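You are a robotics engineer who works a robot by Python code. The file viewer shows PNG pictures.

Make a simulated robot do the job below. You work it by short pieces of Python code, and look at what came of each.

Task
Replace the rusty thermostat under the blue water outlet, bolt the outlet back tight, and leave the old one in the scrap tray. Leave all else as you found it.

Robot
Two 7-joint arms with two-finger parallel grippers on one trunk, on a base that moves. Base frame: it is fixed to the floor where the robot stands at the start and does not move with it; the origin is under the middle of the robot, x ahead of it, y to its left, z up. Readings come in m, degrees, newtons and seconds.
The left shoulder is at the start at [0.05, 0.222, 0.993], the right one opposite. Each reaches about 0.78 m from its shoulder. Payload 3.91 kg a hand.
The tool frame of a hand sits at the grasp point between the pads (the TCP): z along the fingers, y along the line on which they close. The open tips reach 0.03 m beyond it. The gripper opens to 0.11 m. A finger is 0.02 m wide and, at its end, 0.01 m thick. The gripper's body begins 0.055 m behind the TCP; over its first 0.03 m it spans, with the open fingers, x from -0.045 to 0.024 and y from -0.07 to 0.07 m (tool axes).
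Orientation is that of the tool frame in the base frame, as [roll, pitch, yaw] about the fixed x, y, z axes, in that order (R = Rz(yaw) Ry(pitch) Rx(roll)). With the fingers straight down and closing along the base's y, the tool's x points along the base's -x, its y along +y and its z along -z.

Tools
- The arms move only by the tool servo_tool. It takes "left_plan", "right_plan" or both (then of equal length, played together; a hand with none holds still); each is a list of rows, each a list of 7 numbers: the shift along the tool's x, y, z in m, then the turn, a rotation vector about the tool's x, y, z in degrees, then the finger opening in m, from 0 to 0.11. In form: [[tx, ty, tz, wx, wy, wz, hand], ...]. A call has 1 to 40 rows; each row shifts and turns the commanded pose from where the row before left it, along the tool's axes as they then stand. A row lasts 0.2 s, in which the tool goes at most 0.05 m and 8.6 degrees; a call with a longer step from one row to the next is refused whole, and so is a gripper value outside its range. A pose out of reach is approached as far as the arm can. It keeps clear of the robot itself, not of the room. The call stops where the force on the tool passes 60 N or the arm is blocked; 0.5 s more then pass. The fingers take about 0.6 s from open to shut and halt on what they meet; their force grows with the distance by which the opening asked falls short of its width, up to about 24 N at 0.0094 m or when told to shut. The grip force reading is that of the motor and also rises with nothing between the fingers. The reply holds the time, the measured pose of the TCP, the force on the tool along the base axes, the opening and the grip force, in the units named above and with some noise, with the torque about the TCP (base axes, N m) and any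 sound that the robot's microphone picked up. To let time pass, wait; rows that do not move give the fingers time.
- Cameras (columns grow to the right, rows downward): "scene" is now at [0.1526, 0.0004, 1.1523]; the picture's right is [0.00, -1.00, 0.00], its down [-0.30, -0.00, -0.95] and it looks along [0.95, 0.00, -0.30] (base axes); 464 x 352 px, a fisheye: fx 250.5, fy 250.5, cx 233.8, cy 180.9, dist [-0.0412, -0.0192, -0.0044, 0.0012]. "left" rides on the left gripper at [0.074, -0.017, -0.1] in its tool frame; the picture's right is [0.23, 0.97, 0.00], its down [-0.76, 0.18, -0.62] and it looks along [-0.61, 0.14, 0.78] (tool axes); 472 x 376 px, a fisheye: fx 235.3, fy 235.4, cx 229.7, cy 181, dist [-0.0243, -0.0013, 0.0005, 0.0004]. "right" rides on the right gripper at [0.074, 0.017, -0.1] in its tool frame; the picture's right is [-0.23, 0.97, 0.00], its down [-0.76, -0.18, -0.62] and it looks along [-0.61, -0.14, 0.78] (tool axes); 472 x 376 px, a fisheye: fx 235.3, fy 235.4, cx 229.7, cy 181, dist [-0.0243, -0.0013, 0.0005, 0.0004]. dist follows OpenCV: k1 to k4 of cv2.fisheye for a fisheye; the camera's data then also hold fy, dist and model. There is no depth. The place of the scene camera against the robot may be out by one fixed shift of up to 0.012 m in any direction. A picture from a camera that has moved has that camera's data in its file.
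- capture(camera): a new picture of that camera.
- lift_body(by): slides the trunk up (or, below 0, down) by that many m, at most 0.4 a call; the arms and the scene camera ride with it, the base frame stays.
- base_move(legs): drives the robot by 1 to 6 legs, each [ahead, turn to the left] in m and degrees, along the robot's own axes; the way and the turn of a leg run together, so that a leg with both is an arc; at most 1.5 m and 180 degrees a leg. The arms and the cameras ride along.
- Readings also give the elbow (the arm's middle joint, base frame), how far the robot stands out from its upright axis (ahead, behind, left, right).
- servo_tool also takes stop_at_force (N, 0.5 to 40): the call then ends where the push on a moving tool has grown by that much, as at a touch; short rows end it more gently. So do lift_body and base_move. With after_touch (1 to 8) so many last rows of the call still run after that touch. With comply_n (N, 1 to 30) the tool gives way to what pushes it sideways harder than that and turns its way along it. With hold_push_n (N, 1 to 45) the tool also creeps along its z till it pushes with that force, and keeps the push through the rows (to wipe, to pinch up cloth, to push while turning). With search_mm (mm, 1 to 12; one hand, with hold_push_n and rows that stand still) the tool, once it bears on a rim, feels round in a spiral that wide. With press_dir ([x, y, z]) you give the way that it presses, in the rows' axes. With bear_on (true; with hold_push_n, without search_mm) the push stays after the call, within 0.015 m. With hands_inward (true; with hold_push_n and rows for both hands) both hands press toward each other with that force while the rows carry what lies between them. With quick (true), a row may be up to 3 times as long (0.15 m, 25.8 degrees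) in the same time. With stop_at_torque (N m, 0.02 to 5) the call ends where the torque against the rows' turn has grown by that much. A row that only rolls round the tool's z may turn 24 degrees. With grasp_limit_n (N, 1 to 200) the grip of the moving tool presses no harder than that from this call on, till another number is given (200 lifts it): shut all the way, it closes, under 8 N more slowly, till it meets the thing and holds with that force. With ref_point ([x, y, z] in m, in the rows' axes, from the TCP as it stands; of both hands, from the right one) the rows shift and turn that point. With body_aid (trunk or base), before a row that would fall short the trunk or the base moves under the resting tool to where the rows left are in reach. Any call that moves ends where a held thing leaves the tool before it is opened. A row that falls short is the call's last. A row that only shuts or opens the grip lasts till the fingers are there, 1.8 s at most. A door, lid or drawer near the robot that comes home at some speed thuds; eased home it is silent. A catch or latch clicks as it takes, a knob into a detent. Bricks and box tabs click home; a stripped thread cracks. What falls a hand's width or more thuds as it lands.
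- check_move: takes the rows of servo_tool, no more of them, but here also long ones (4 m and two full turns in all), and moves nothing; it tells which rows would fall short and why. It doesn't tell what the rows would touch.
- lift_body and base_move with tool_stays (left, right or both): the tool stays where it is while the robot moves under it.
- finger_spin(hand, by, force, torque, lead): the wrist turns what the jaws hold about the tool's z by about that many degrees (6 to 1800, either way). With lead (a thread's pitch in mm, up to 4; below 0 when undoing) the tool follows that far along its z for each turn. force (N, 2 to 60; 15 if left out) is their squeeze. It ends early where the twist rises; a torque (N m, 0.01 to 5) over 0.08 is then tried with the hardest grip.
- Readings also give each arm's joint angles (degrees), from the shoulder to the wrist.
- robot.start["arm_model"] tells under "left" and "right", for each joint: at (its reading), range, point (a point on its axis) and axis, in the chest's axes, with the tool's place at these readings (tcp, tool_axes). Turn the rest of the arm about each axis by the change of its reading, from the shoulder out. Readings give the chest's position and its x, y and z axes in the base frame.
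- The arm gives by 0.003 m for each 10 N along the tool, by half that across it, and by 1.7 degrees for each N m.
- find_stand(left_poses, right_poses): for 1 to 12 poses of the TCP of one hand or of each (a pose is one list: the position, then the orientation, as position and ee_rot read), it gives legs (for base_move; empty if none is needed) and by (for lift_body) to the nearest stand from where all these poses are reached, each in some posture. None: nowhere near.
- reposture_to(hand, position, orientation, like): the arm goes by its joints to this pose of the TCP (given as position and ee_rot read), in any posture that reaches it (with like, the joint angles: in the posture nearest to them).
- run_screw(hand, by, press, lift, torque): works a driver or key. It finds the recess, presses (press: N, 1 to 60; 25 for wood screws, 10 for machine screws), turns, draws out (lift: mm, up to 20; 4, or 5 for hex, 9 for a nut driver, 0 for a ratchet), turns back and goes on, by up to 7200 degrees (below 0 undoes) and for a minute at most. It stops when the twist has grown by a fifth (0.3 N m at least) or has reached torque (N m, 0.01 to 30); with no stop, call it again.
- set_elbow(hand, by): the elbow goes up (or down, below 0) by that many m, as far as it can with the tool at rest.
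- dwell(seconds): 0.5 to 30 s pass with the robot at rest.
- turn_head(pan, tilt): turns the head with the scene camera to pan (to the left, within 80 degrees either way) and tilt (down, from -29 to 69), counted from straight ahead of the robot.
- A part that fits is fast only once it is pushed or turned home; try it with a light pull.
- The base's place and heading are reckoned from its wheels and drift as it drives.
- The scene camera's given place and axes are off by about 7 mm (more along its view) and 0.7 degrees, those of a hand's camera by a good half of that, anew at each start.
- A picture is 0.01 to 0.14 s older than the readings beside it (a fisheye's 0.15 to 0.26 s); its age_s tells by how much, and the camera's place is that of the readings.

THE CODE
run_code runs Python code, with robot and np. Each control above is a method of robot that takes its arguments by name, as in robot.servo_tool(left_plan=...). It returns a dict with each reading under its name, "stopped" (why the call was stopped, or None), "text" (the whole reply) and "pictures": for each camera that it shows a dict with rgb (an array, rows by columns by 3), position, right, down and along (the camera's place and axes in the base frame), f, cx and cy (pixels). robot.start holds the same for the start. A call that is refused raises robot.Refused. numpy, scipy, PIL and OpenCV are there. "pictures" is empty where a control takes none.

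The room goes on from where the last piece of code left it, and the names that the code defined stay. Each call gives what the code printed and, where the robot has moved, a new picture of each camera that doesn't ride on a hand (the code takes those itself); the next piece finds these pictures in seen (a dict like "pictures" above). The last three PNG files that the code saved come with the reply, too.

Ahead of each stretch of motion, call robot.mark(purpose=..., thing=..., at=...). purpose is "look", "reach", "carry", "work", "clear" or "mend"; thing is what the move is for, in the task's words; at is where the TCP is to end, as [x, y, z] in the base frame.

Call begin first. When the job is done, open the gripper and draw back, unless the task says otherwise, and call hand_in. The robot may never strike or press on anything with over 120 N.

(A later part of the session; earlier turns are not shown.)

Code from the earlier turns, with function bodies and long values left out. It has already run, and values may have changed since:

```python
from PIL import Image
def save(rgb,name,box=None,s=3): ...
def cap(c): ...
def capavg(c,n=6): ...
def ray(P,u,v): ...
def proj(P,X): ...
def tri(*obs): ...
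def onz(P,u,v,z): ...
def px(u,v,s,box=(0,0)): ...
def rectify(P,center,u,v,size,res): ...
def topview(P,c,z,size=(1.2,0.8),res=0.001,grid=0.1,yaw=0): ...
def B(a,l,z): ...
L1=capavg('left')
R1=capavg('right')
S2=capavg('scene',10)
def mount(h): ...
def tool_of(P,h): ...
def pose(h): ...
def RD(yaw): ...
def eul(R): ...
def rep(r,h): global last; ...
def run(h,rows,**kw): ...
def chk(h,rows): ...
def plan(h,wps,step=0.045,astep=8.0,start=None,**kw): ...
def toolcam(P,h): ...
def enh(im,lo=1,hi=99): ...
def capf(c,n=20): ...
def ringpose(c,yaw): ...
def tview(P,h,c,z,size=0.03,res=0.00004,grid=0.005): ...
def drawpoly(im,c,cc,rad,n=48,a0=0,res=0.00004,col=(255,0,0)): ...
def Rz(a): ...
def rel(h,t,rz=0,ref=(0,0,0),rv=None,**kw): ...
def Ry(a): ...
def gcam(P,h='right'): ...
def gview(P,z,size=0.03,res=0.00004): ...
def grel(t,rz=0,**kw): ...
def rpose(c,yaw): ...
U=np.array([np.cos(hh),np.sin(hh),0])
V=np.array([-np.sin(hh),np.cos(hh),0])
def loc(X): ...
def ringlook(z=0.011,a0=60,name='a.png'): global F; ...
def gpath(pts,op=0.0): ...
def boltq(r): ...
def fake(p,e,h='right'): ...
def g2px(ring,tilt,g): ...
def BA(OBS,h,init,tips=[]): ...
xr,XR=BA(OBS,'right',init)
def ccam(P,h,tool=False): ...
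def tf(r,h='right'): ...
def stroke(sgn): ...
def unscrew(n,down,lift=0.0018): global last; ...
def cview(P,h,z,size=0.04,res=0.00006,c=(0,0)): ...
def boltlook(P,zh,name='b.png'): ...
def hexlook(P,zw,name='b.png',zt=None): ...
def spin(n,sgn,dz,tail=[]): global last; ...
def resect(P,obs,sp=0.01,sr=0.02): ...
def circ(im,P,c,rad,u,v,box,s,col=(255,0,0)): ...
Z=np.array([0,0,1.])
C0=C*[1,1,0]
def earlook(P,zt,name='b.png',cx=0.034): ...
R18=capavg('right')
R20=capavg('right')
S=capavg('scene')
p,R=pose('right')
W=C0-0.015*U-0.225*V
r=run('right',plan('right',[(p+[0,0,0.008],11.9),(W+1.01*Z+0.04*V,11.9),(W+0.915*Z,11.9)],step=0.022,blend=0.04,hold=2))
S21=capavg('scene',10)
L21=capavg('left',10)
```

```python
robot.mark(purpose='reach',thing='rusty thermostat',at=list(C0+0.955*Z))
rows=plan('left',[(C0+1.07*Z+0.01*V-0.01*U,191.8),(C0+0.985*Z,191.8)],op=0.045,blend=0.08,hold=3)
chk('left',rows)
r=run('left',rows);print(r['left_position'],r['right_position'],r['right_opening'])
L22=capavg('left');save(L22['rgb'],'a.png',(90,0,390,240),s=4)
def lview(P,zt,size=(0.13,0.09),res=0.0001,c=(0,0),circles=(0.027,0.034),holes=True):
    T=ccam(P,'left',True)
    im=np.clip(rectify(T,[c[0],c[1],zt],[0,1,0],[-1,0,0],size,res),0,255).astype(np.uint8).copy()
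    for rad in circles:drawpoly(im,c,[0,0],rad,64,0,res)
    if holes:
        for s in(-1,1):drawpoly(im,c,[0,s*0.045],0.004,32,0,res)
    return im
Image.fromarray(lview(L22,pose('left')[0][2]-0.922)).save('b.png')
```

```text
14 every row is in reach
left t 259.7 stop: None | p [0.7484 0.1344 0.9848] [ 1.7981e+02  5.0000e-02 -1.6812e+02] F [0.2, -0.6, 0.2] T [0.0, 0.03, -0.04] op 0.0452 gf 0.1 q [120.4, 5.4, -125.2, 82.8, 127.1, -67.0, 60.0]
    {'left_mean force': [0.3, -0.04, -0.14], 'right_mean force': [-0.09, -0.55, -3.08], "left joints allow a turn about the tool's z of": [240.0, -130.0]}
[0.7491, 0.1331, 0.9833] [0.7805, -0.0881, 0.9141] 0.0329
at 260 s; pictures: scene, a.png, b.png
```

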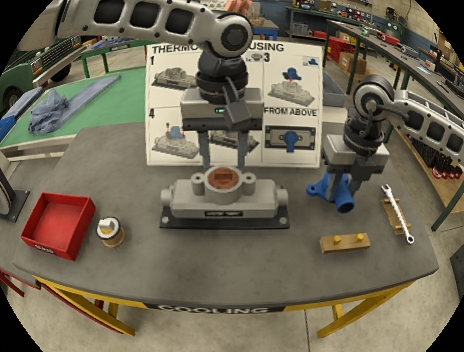

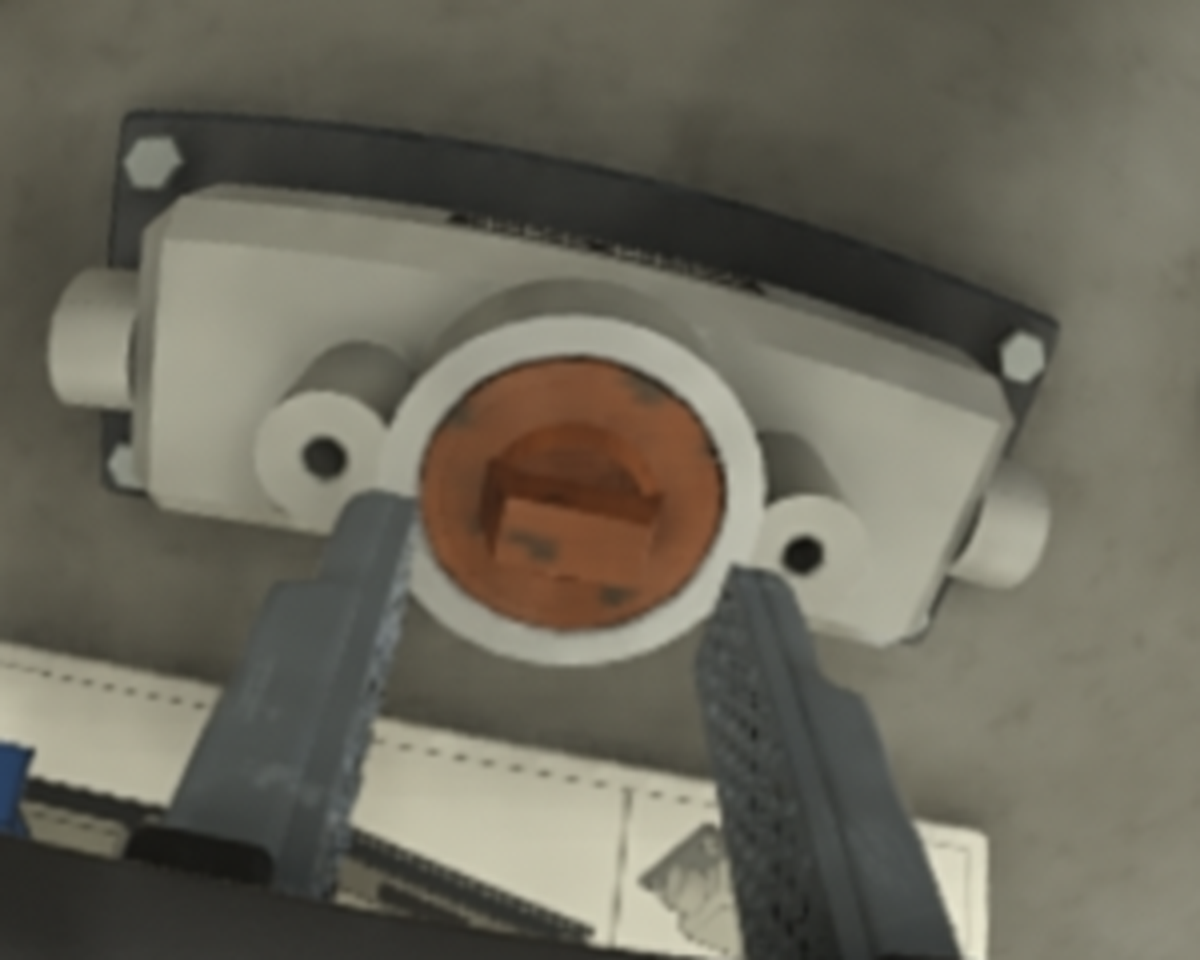

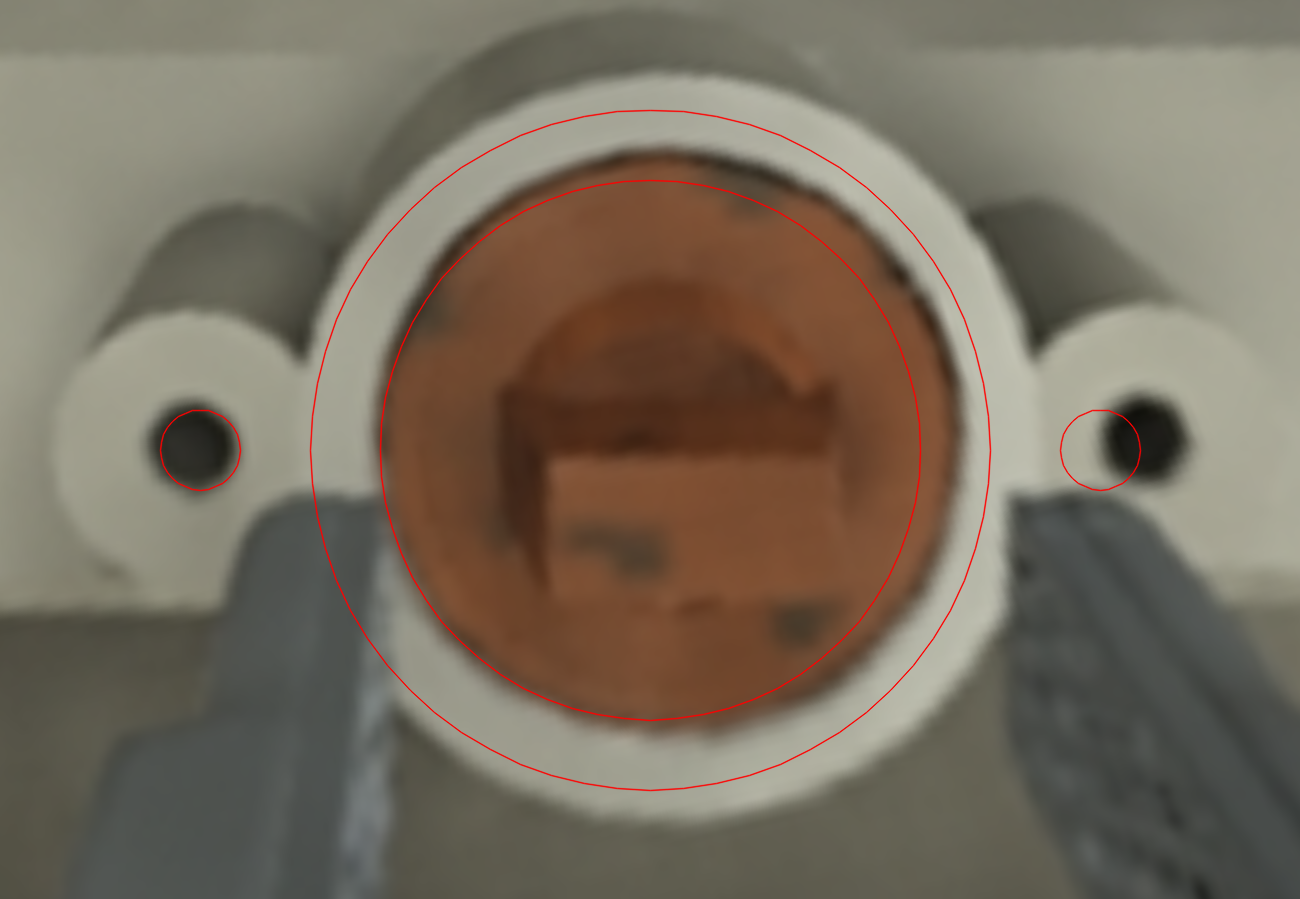

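```python
p,R=pose('left')
r=run('left',plan('left',[(p+[-0.001,0,-0.009],101.8)],op=0.028,opfrac=(0.5,0.9),hold=3));print(r['left_position'])
L23=capavg('left');Image.fromarray(lview(L23,pose('left')[0][2]-0.926,(0.1,0.12),holes=False)).save('b.png')
S=capavg('scene');save(S['rgb'],'a.png',(160,110,290,220),s=8)
```

```text
left t 263.0 stop: None | p [0.7461 0.133  0.9758] [-179.99    0.    101.76] F [0.8, -0.2, 0.0] T [0.01, 0.0, 0.02] op 0.029 gf 0.0 q [111.5, 10.3, -113.6, 83.7, 114.2, -74.2, -24.4]
    {'left_mean force': [0.1, 0.0, -0.26], 'right_mean force': [0.23, 0.0, -3.47], "left joints allow a turn about the tool's z of": [150.0, -220.0]}
[0.7476, 0.1323, 0.9762]
at 263 s; pictures: scene, b.png, a.png
```

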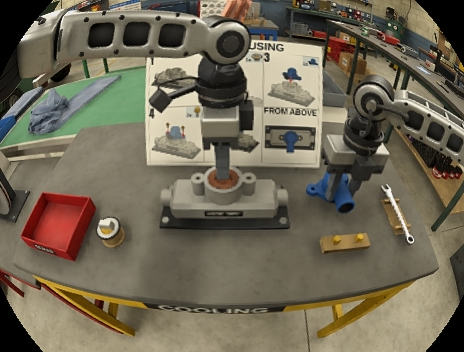

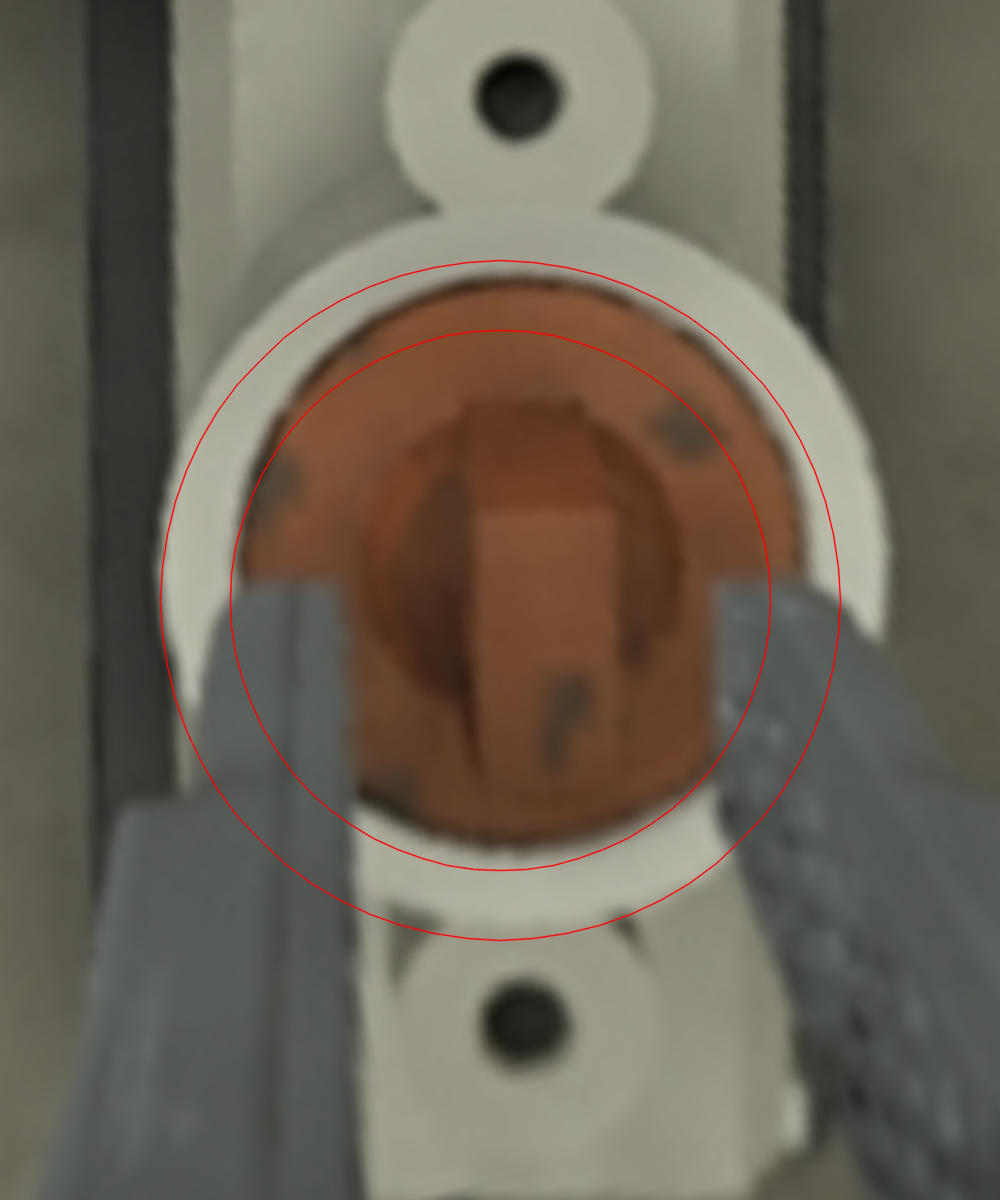

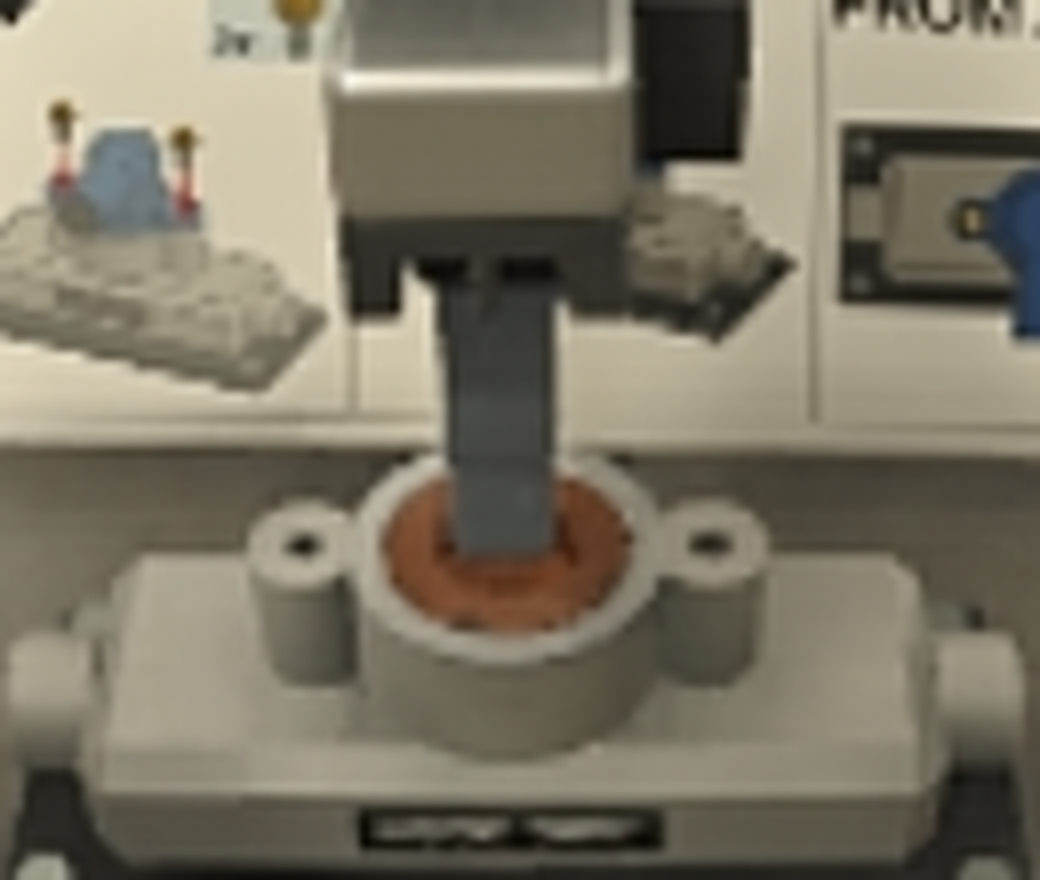

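```python
r=run('left',[[0,0.0017,0.003,0,0,0,0.026]]+[[0,0,0.004,0,0,0,0.026]]*2+[[0,0,0.0015,0,0,0,0.026]]*4+[[0,0,0,0,0,0,0.026]]*2,stop_at_force=3);print(r['left_position'])
L24=capavg('left')
r=run('left',([[0,0,-0.0007,0,0,0,0.026]] if r['stopped'] else [])+[[0]*7]*3,grasp_limit_n=15);print(tf(r,'left'),r['left_position'])
L25=capavg('left');TH_HOME=pose('left')
Image.fromarray(np.hstack([lview(P,0.03,(0.08,0.12),holes=False) for P in (L24,L25)])).save('b.png')
```

```text
left t 265.0 stop: None | p [0.7489 0.132  0.9586] [-1.7997e+02  1.4000e-01  1.0187e+02] F [0.0, 0.8, 0.5] T [0.01, -0.01, 0.01] op 0.026 gf 0.1 q [109.5, 9.9, -114.3, 83.2, 112.7, -72.8, -24.2]
    {'left_mean force': [0.27, -0.21, -0.02], 'right_mean force': [0.23, -0.19, -3.71], "left joints allow a turn about the tool's z of": [150.0, -210.0]}
[0.749, 0.1327, 0.9587]
left t 266.4 stop: None | p [0.7488 0.1317 0.9583] [-1.7994e+02  1.2000e-01  1.0187e+02] F [-0.3, -0.4, 0.8] T [-0.01, 0.0, 0.01] op 0.0112 gf 15.5 q [109.4, 9.8, -114.3, 83.2, 112.7, -72.8, -24.2]
    {'left_mean force': [-0.3, -0.11, 0.15], 'right_mean force': [0.24, -0.05, -3.22], "left joints allow a turn about the tool's z of": [150.0, -210.0]}
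(array([-0. , -0.3, -0.1]), array([ 0.  , -0.01, -0.01])) [0.7489, 0.1324, 0.9585]
at 266 s; pictures: scene, b.png
```

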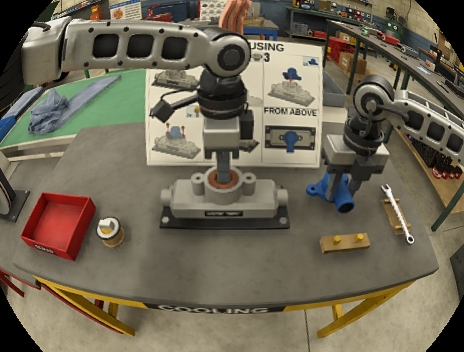

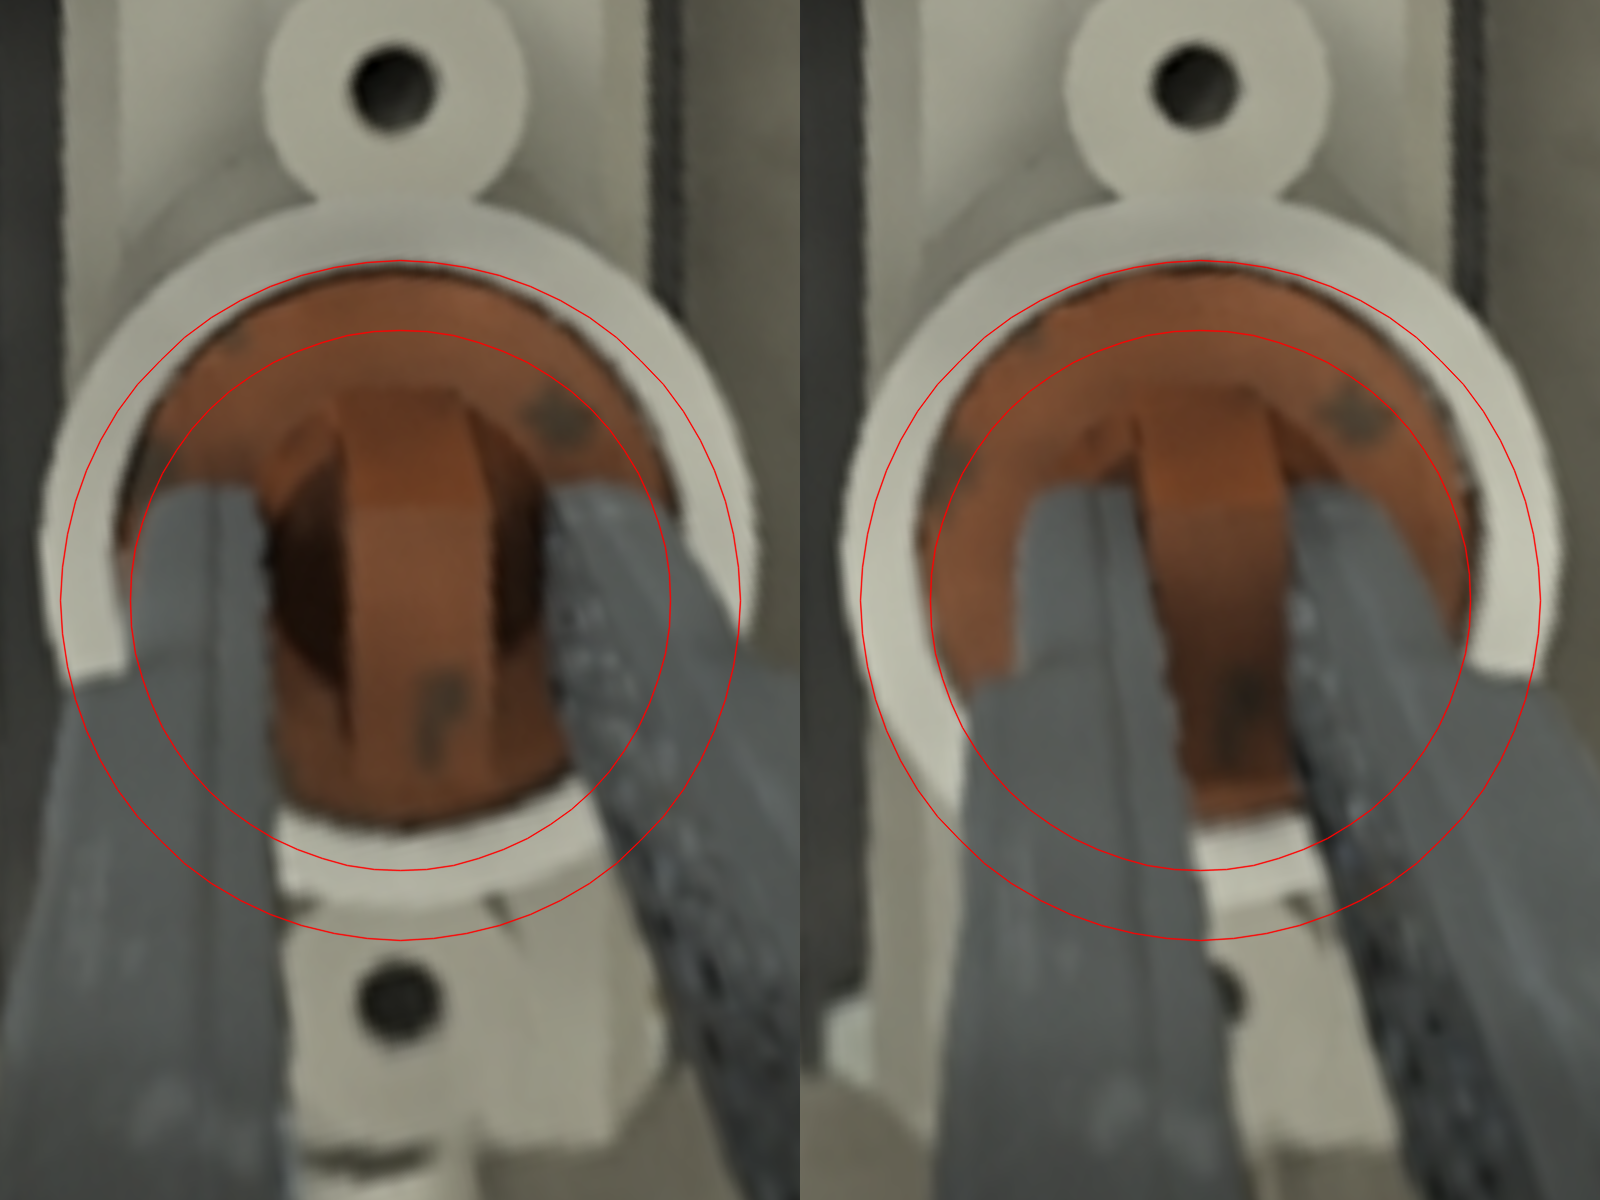

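```python
robot.mark(purpose='carry',thing='rusty thermostat to the scrap tray',at=[0.60,0.49,0.90])
r=run('left',[[0,0,-0.002,0,0,0,0]]*2+[[0,0,-0.005,0,0,0,0]]*8+[[0]*7]*2,stop_at_force=6);print(tf(r,'left'))
L26=capavg('left');Image.fromarray(lview(L26,0.03,(0.08,0.12),holes=False)).save('b.png')
S26=capavg('scene');save(S26['rgb'],'a.png',(160,110,290,220),s=8)
S2c=resect(S2,[(XR['BR'],px(748,510,3)),(XR['BL'],px(592,510,3)),(XR['pb1'],px(850,657,3)),(XR['HR'],px(1076,720,3)),(XR['HL'],px(1008,725,3))])
bl=(60,20)
cs=[tri((S2c,*px(*a,3)),(L1,*px(*b,2))) for a,b in(((63,708),(754,195)),((193,755),(603,120)),((270,588),(552,247)),((128,577),(696,303)))]
print(cs);TR=np.mean([c[0] for c in cs],0);print(TR)
NT=tri((S2c,*px(326,683,3)),(L1,*px(504,168,2)),(L21,*px(935,244,5,bl)),(ccam(R1,'right'),*px(766,86,2)));print(NT)
Image.fromarray(topview(L1,NT[0],NT[0][2]+0.012,(0.08,0.08),0.0001,0.02)).save('c.png')
```

```text
left t 269.0 stop: None | p [0.7485 0.1336 1.0032] [-179.83   -0.    101.9 ] F [-0.6, -0.6, 0.3] T [0.04, 0.01, 0.02] op 0.0112 gf 15.2 q [113.7, 10.6, -111.8, 82.6, 116.2, -77.4, -25.4]
    {'left_mean force': [0.04, 0.45, -0.42], 'right_mean force': [-0.47, 0.05, -3.3], "left joints allow a turn about the tool's z of": [150.0, -220.0]}
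(array([0.4, 0.1, 0.4]), array([ 0.  ,  0.04, -0.02]))
resect [ 10.5  -6.9 -10.3] [ 0.1  -0.19  0.01] 1.7
[(array([0.5147, 0.5611, 0.8805]), [0.0035, 0.0035]), (array([0.5373, 0.3835, 0.8921]), [0.0018, 0.0018]), (array([0.6648, 0.3989, 0.8984]), [0.0037, 0.0037]), (array([0.6489, 0.5824, 0.8812]), [0.0033, 0.0033])]
[0.591425 0.481475 0.88805 ]
(array([0.6233, 0.3334, 0.8729]), [0.0029, 0.0025, 0.002, 0.0036])
at 269 s; pictures: scene, b.png, a.png, c.png
```

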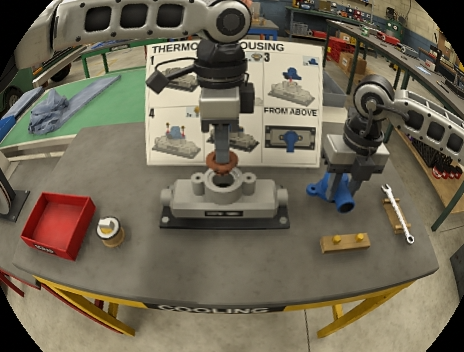

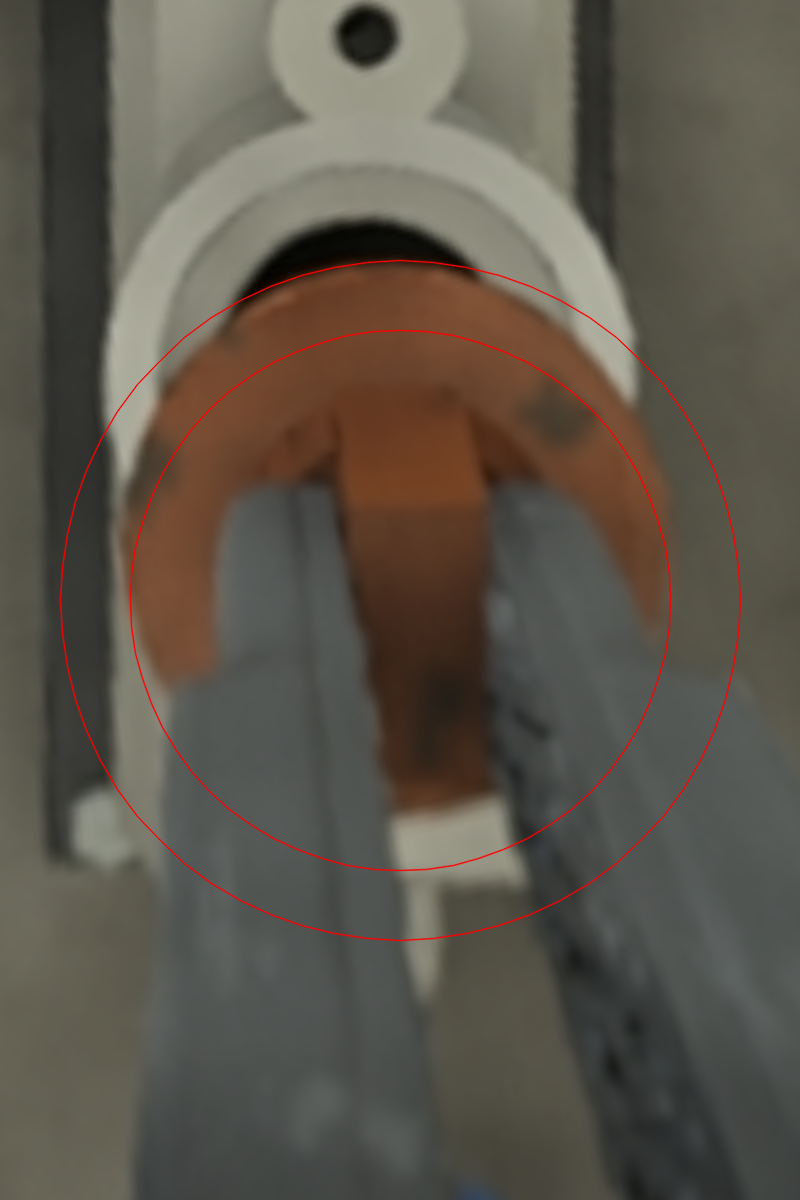

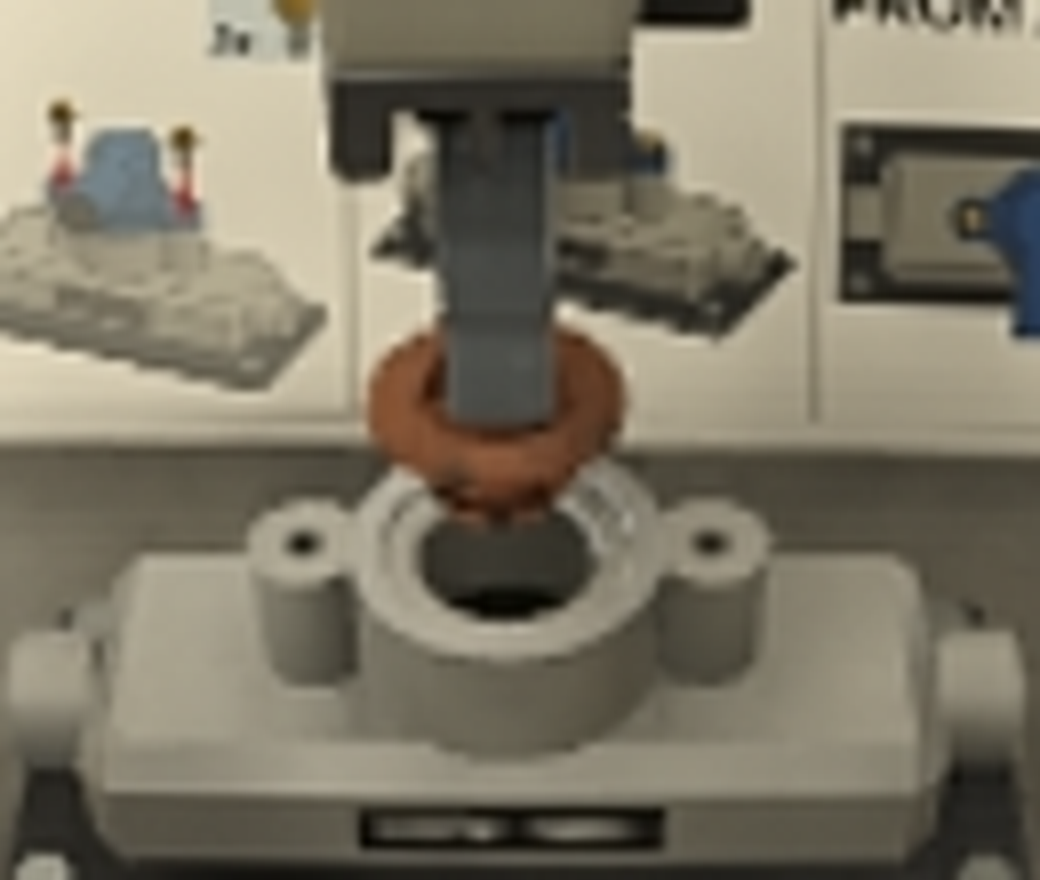

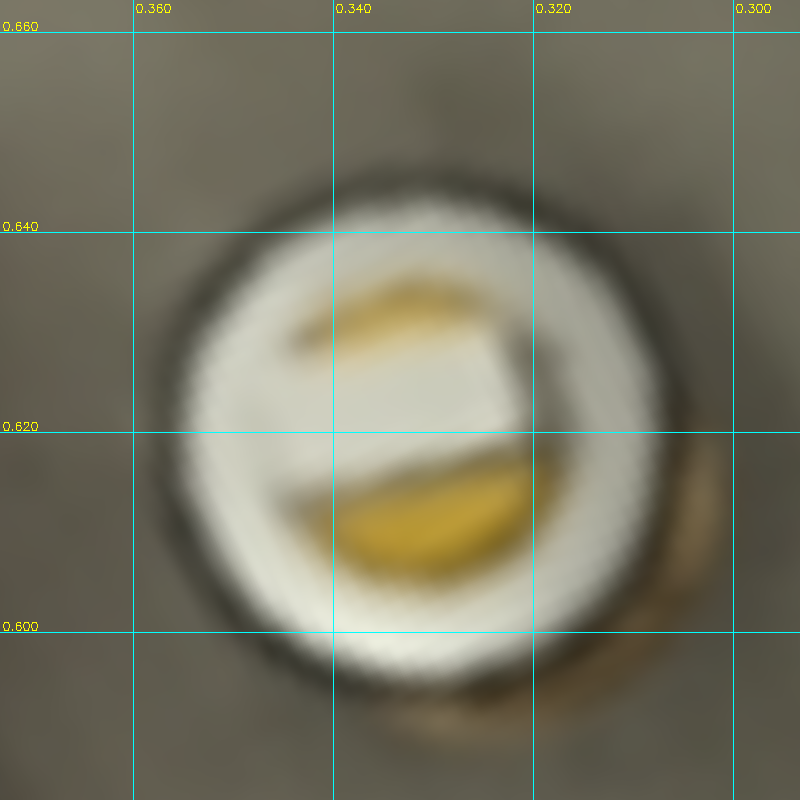

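```python
p,R=pose('left')
rows=plan('left',[(p+[0,0,0.018],101.8),([0.593,0.472,1.005],101.8),([0.591,0.478,0.918],101.8)],step=0.032,blend=0.04)
chk('left',rows)
r=run('left',rows)
if not r['stopped']:
    r=run('left',[[0,0,0.002,0,0,0,0]]*13,stop_at_force=3);print(r['left_position'])
L27=capavg('left');save(L27['rgb'],'a.png',s=2)
S=capavg('scene');save(S['rgb'],'b.png',(0,150,140,280),s=7)
```

```text
17 every row is in reach
left t 272.8 stop: None | p [0.5934 0.4766 0.9159] [179.96   0.36 101.54] F [-0.8, -0.8, -0.8] T [-0.01, -0.01, 0.02] op 0.0112 gf 14.8 q [112.9, 77.5, -121.8, 110.2, 91.5, -79.3, -59.0]
    {"left joints allow a turn about the tool's z of": [110.0, -230.0]}
left t 274.7 stop: stopped in row 7 (left hand): the force on the tool changed by as much as was asked; the commanded pose now lies on the row's line, as far along as the tool got | p [0.5937 0.4773 0.9061] [-179.99    0.23  101.59] F [0.2, -0.5, 1.3] T [-0.03, -0.01, -0.01] op 0.0112 gf 15.0 q [111.5, 77.5, -122.2, 110.2, 90.7, -77.8, -58.9]
    {"left joints allow a turn about the tool's z of": [110.0, -230.0], 'stopped in row 7 (left hand)': "the force on the tool changed by as much as was asked; the commanded pose now lies on the row's line, as far along as the tool got"}
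[0.5927, 0.4766, 0.9048]
at 275 s; pictures: scene, a.png, b.png
```

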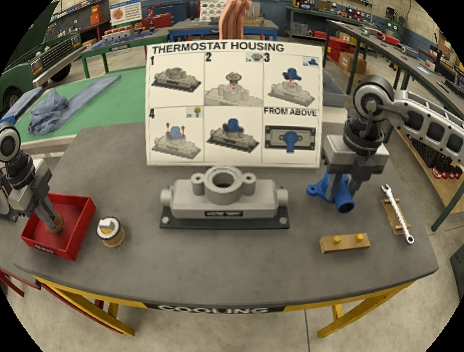

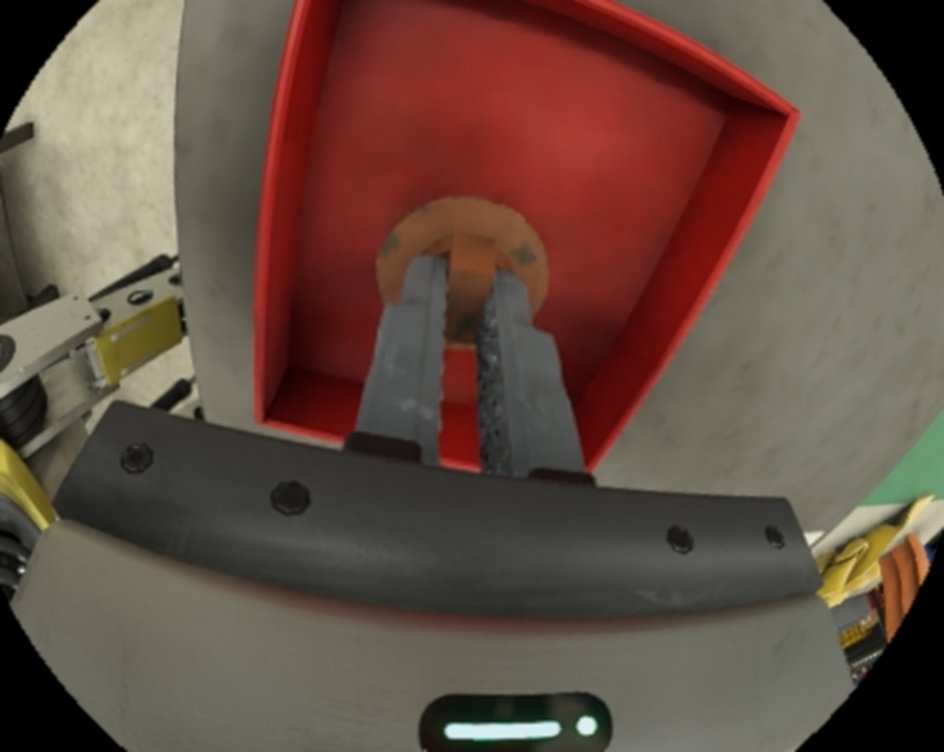

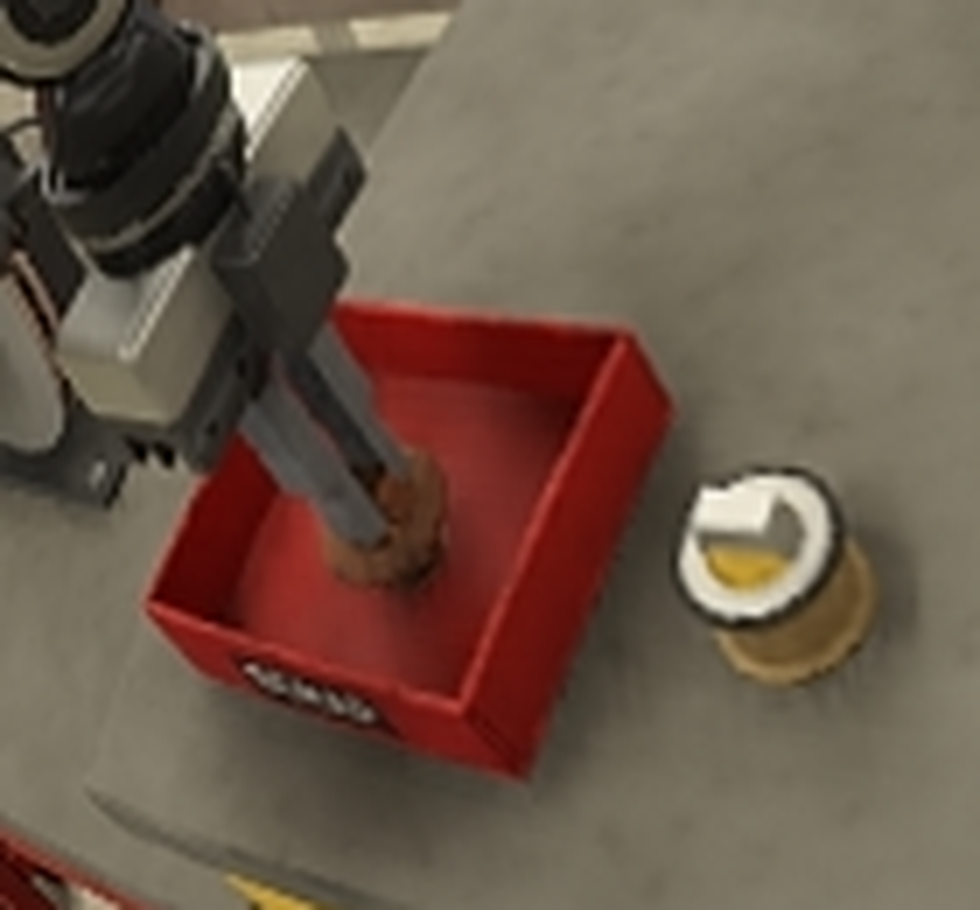

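```python
robot.mark(purpose='clear',thing='rusty thermostat in the scrap tray',at=[0.593,0.477,0.96])
r=run('left',[[0,0,0,0,0,0,0.028]])
robot.mark(purpose='reach',thing='new thermostat',at=[0.623,0.333,0.91])
p,R=pose('left')
r=run('left',plan('left',[(p+[0,0,0.06],101.8),([0.623,0.334,0.965],103),([0.623,0.333,0.933],103)],step=0.035,blend=0.025,hold=3));print(r['left_position'])
L28=capavg('left');Image.fromarray(lview(L28,0.05,(0.1,0.12),holes=False)).save('a.png')
S=capavg('scene');save(S['rgb'],'b.png',(0,150,140,280),s=7)
```

```text
left t 275.2 stop: None | p [0.5906 0.4768 0.9062] [1.7996e+02 1.7000e-01 1.0158e+02] F [0.4, 0.1, -0.2] T [-0.02, -0.02, 0.01] op 0.0282 gf 0.0 q [111.5, 77.6, -122.2, 110.4, 90.6, -77.9, -58.9]
    {'left_mean force': [-0.42, 0.19, 0.28], 'right_mean force': [-0.21, 0.1, -3.76], "left joints allow a turn about the tool's z of": [110.0, -230.0]}
left t 277.5 stop: None | p [0.6241 0.3343 0.9356] [179.84   0.23 103.06] F [0.4, 0.3, 0.1] T [0.01, -0.02, 0.02] op 0.0282 gf 0.2 q [110.3, 57.2, -116.4, 119.0, 95.3, -76.5, -30.0]
    {'left_mean force': [-0.2, 0.03, -0.08], 'right_mean force': [0.23, 0.37, -3.2], "left joints allow a turn about the tool's z of": [140.0, -200.0]}
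[0.6241, 0.3338, 0.9341]
at 278 s; pictures: scene, a.png, b.png
```

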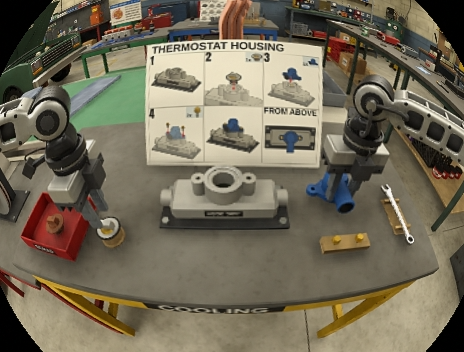

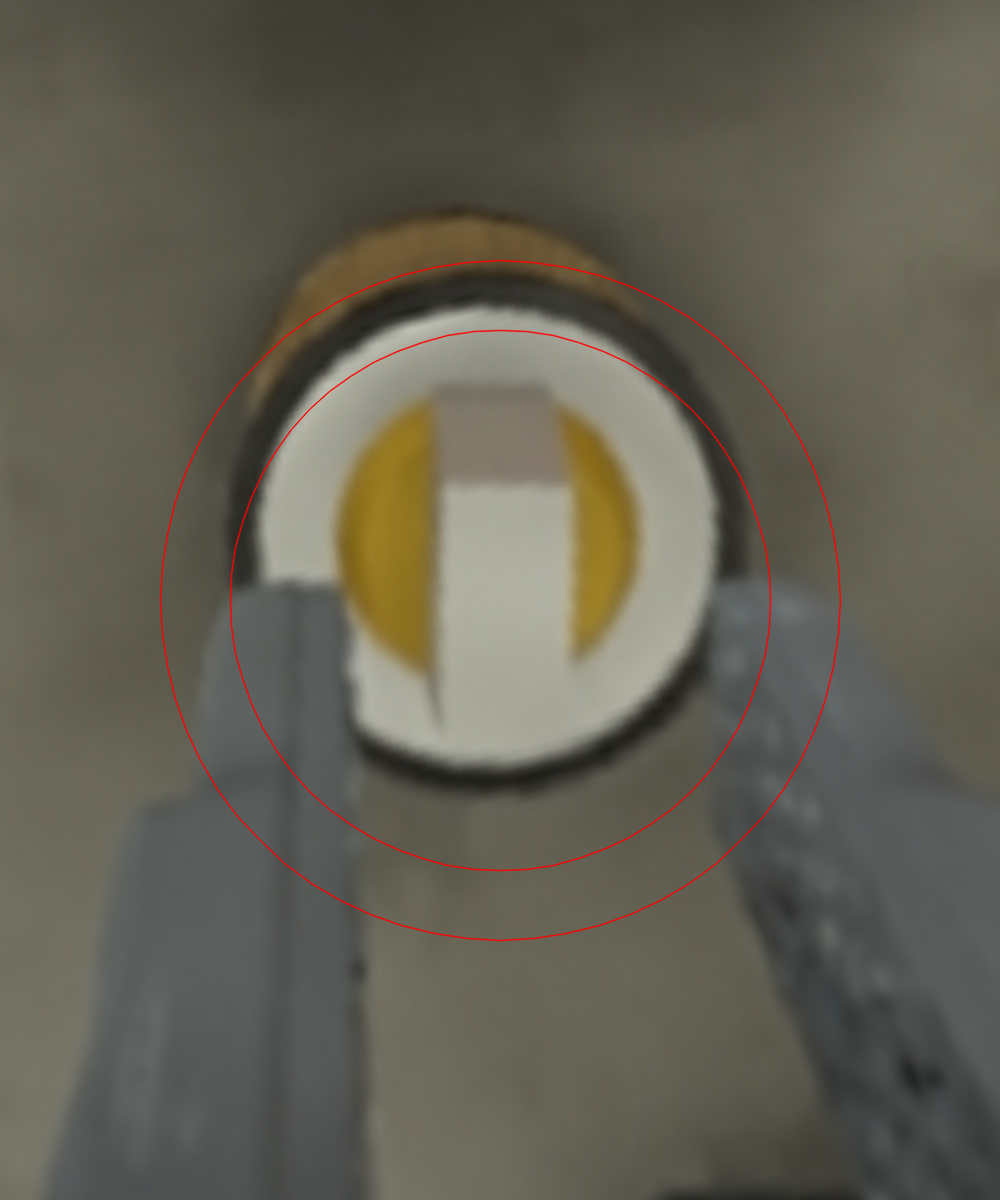

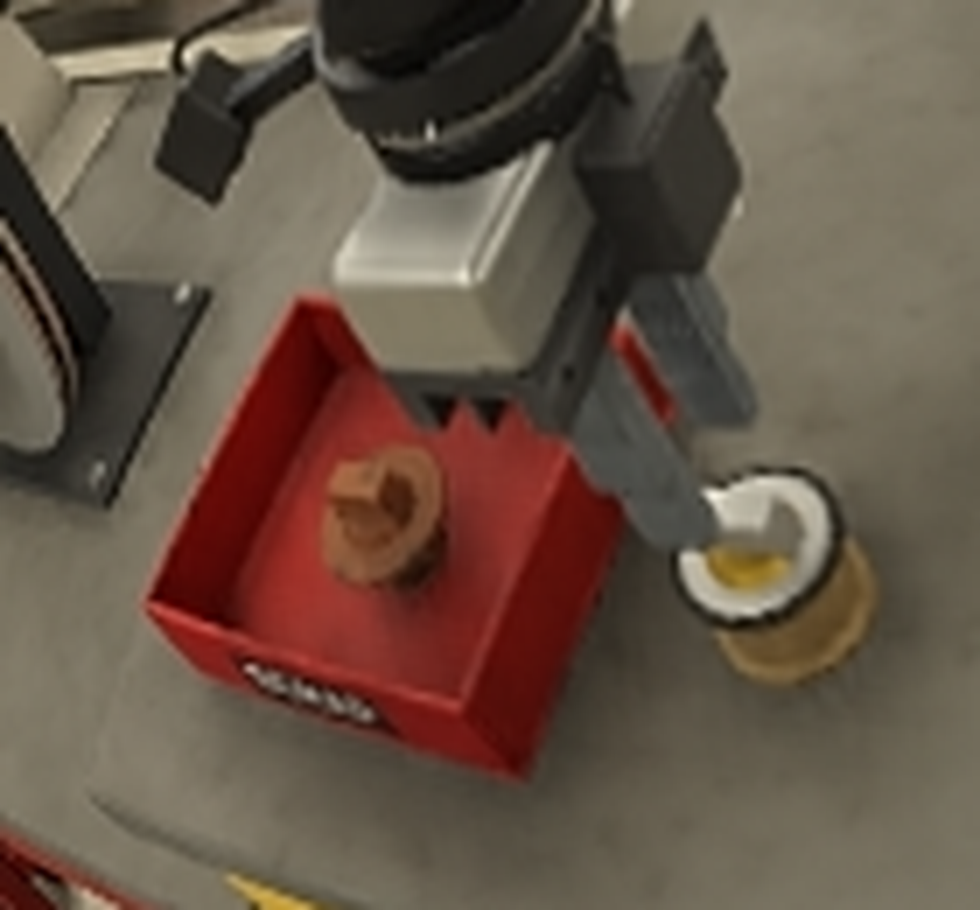

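```python
r=run('left',[[-0.0013,0,0.0045,0,0,0,0.026]]*2+[[0,0,0.0045,0,0,0,0.026]]*3+[[0,0,0.0018,0,0,0,0.026]]*3+[[0,0,0,0,0,0,0.026]]*2,stop_at_force=3);print(r['left_position'])
L29=capavg('left')
Image.fromarray(np.hstack([lview(P,0.03,(0.08,0.12),holes=False) for P in (L24,L29)])).save('b.png')
```

```text
left t 279.9 stop: stopped in row 10 (left hand): the force on the tool changed by as much as was asked; the commanded pose now lies on the row's line, as far along as the tool got | p [0.6259 0.3318 0.9083] [179.95   0.37 103.11] F [0.0, -0.7, 0.7] T [-0.01, 0.01, 0.02] op 0.0253 gf 0.1 q [107.5, 55.7, -119.0, 118.3, 92.1, -72.5, -29.0]
    {'left_mean force': [-0.51, 0.78, 4.23], 'right_mean force': [0.4, 0.45, -3.57], "left joints allow a turn about the tool's z of": [140.0, -200.0], 'stopped in row 10 (left hand)': "the force on the tool changed by as much as was asked; the commanded pose now lies on the row's line, as far along as the tool got"}
[0.6256, 0.3317, 0.9077]
at 280 s; pictures: scene, b.png
```

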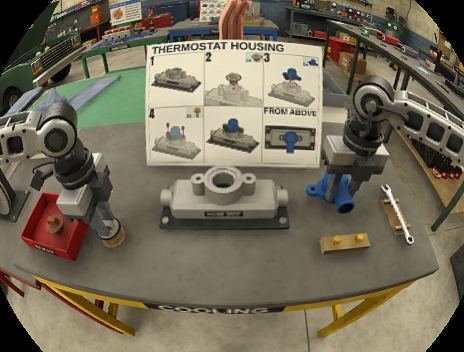

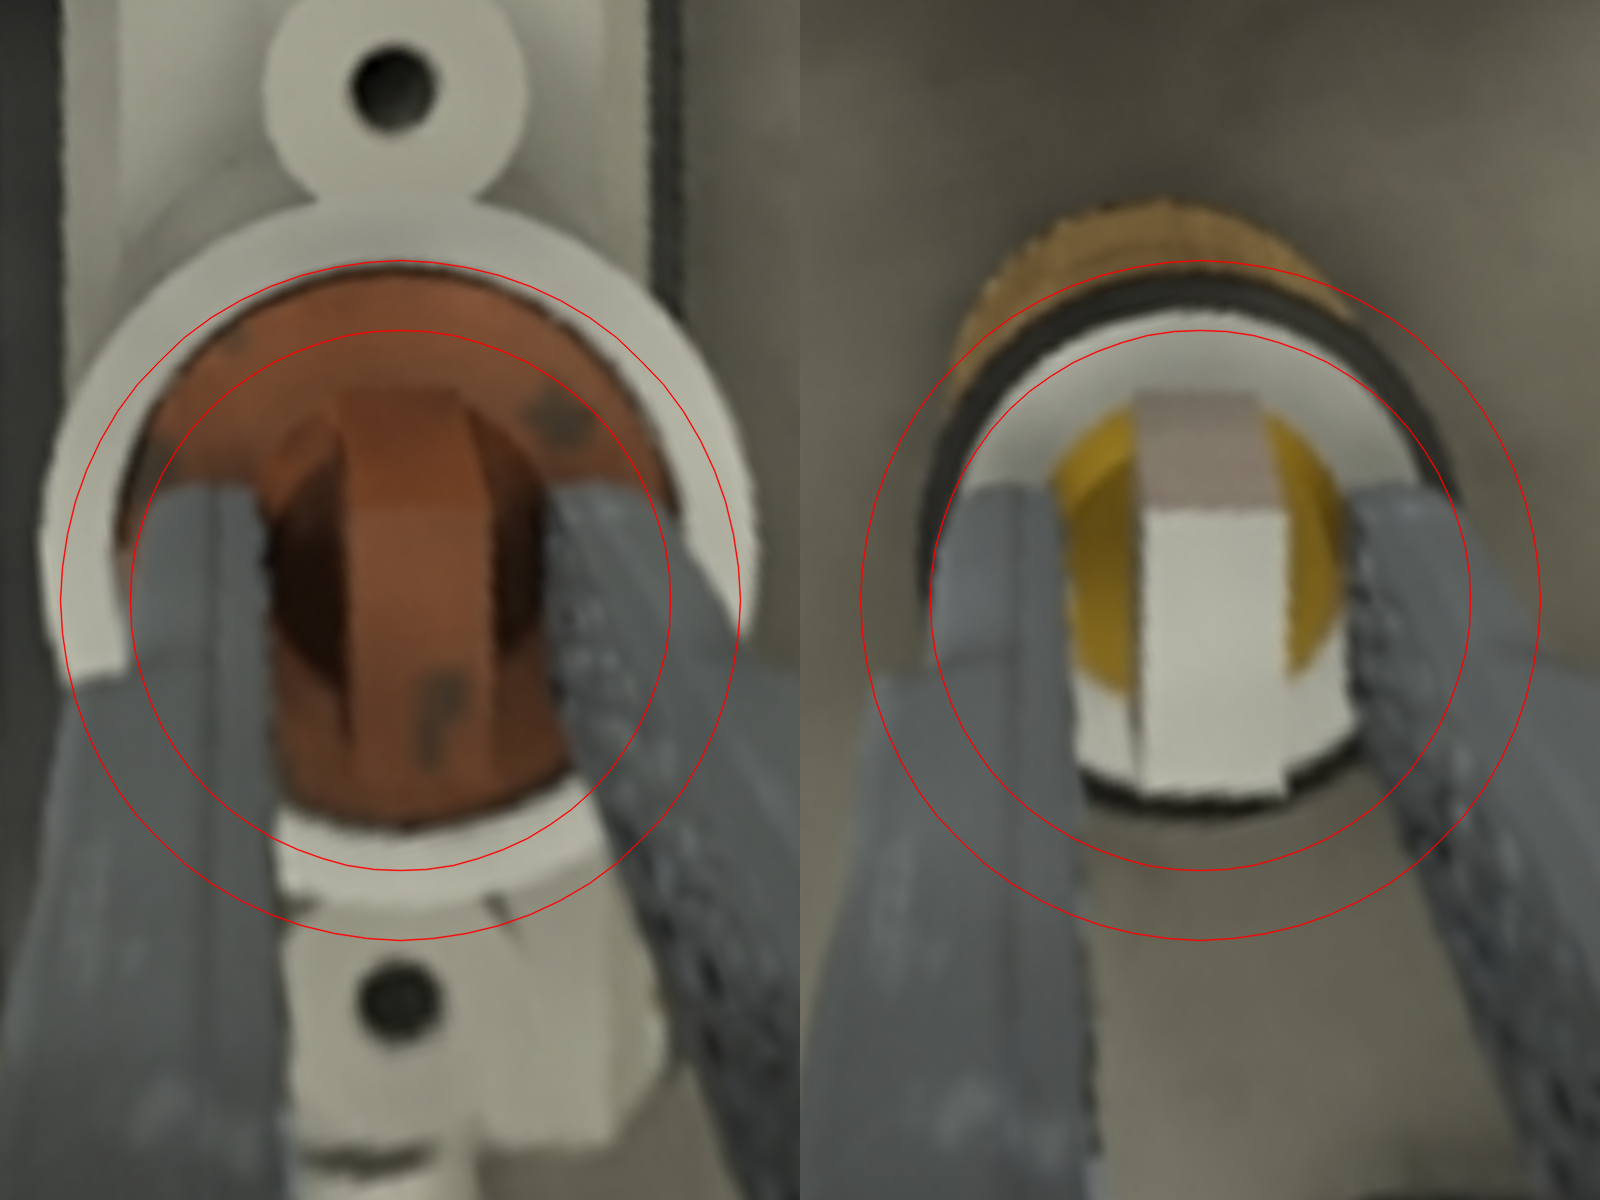

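```python
r=run('left',[[0,0,-0.0005,0,0,0,0.026]]+[[0]*7]*2,grasp_limit_n=15)
robot.mark(purpose='carry',thing='new thermostat into the housing',at=list(TH_HOME[0]))
r=run('left',[[0,0,-0.003,0,0,0,0]]+[[0,0,-0.005,0,0,0,0]]*6,stop_at_force=6)
if not r['stopped'] and r['left_opening']>0.009:
    p,R=pose('left');H=TH_HOME[0]+[0,0.0005,0]
    r=run('left',plan('left',[(p+[0,0,0.04],103),([0.70,0.22,1.022],102),(H+[0,0,0.062],101.9),(H+[0,0,0.035],101.9)],step=0.028,blend=0.02,hold=3));print(r['left_position'])
L30=capavg('left')
def tv(P,dz): return lview(P,0.03+dz,(0.08,0.12),holes=False)
Image.fromarray(np.hstack([tv(L25,0),tv(L30,pose('left')[0][2]-TH_HOME[0][2])])).save('b.png')
Image.fromarray(np.hstack([tv(L26,0),tv(L30,0)])).save('a.png')
```

```text
left t 281.1 stop: None | p [0.6258 0.3316 0.9071] [-1.7994e+02  1.7000e-01  1.0317e+02] F [-0.5, 0.7, 1.4] T [0.03, 0.05, -0.02] op 0.0117 gf 15.5 q [107.5, 55.6, -119.0, 118.2, 92.2, -72.6, -28.9]
    {'left_mean force': [-0.21, -0.02, 0.37], 'right_mean force': [0.44, -0.16, -3.31], "left joints allow a turn about the tool's z of": [140.0, -200.0]}
left t 283.0 stop: None | p [0.6274 0.3318 0.9408] [-179.89    0.26  103.11] F [-0.2, 0.0, -0.5] T [0.01, -0.02, -0.02] op 0.0117 gf 15.5 q [110.9, 56.6, -116.1, 118.6, 96.3, -77.1, -30.1]
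    {"left joints allow a turn about the tool's z of": [140.0, -200.0]}
left t 286.2 stop: None | p [0.7476 0.1345 0.994 ] [179.59   0.26 102.28] F [-0.6, -0.3, -1.6] T [-0.02, 0.01, 0.01] op 0.0117 gf 15.1 q [108.8, 12.3, -106.7, 83.7, 109.7, -79.9, -22.6]
    {'left_mean force': [-0.45, -0.23, -0.87], 'right_mean force': [-0.07, -0.07, -3.33], "left joints allow a turn about the tool's z of": [150.0, -220.0]}
[0.7474, 0.1334, 0.9944]
at 286 s; pictures: scene, b.png, a.png
```

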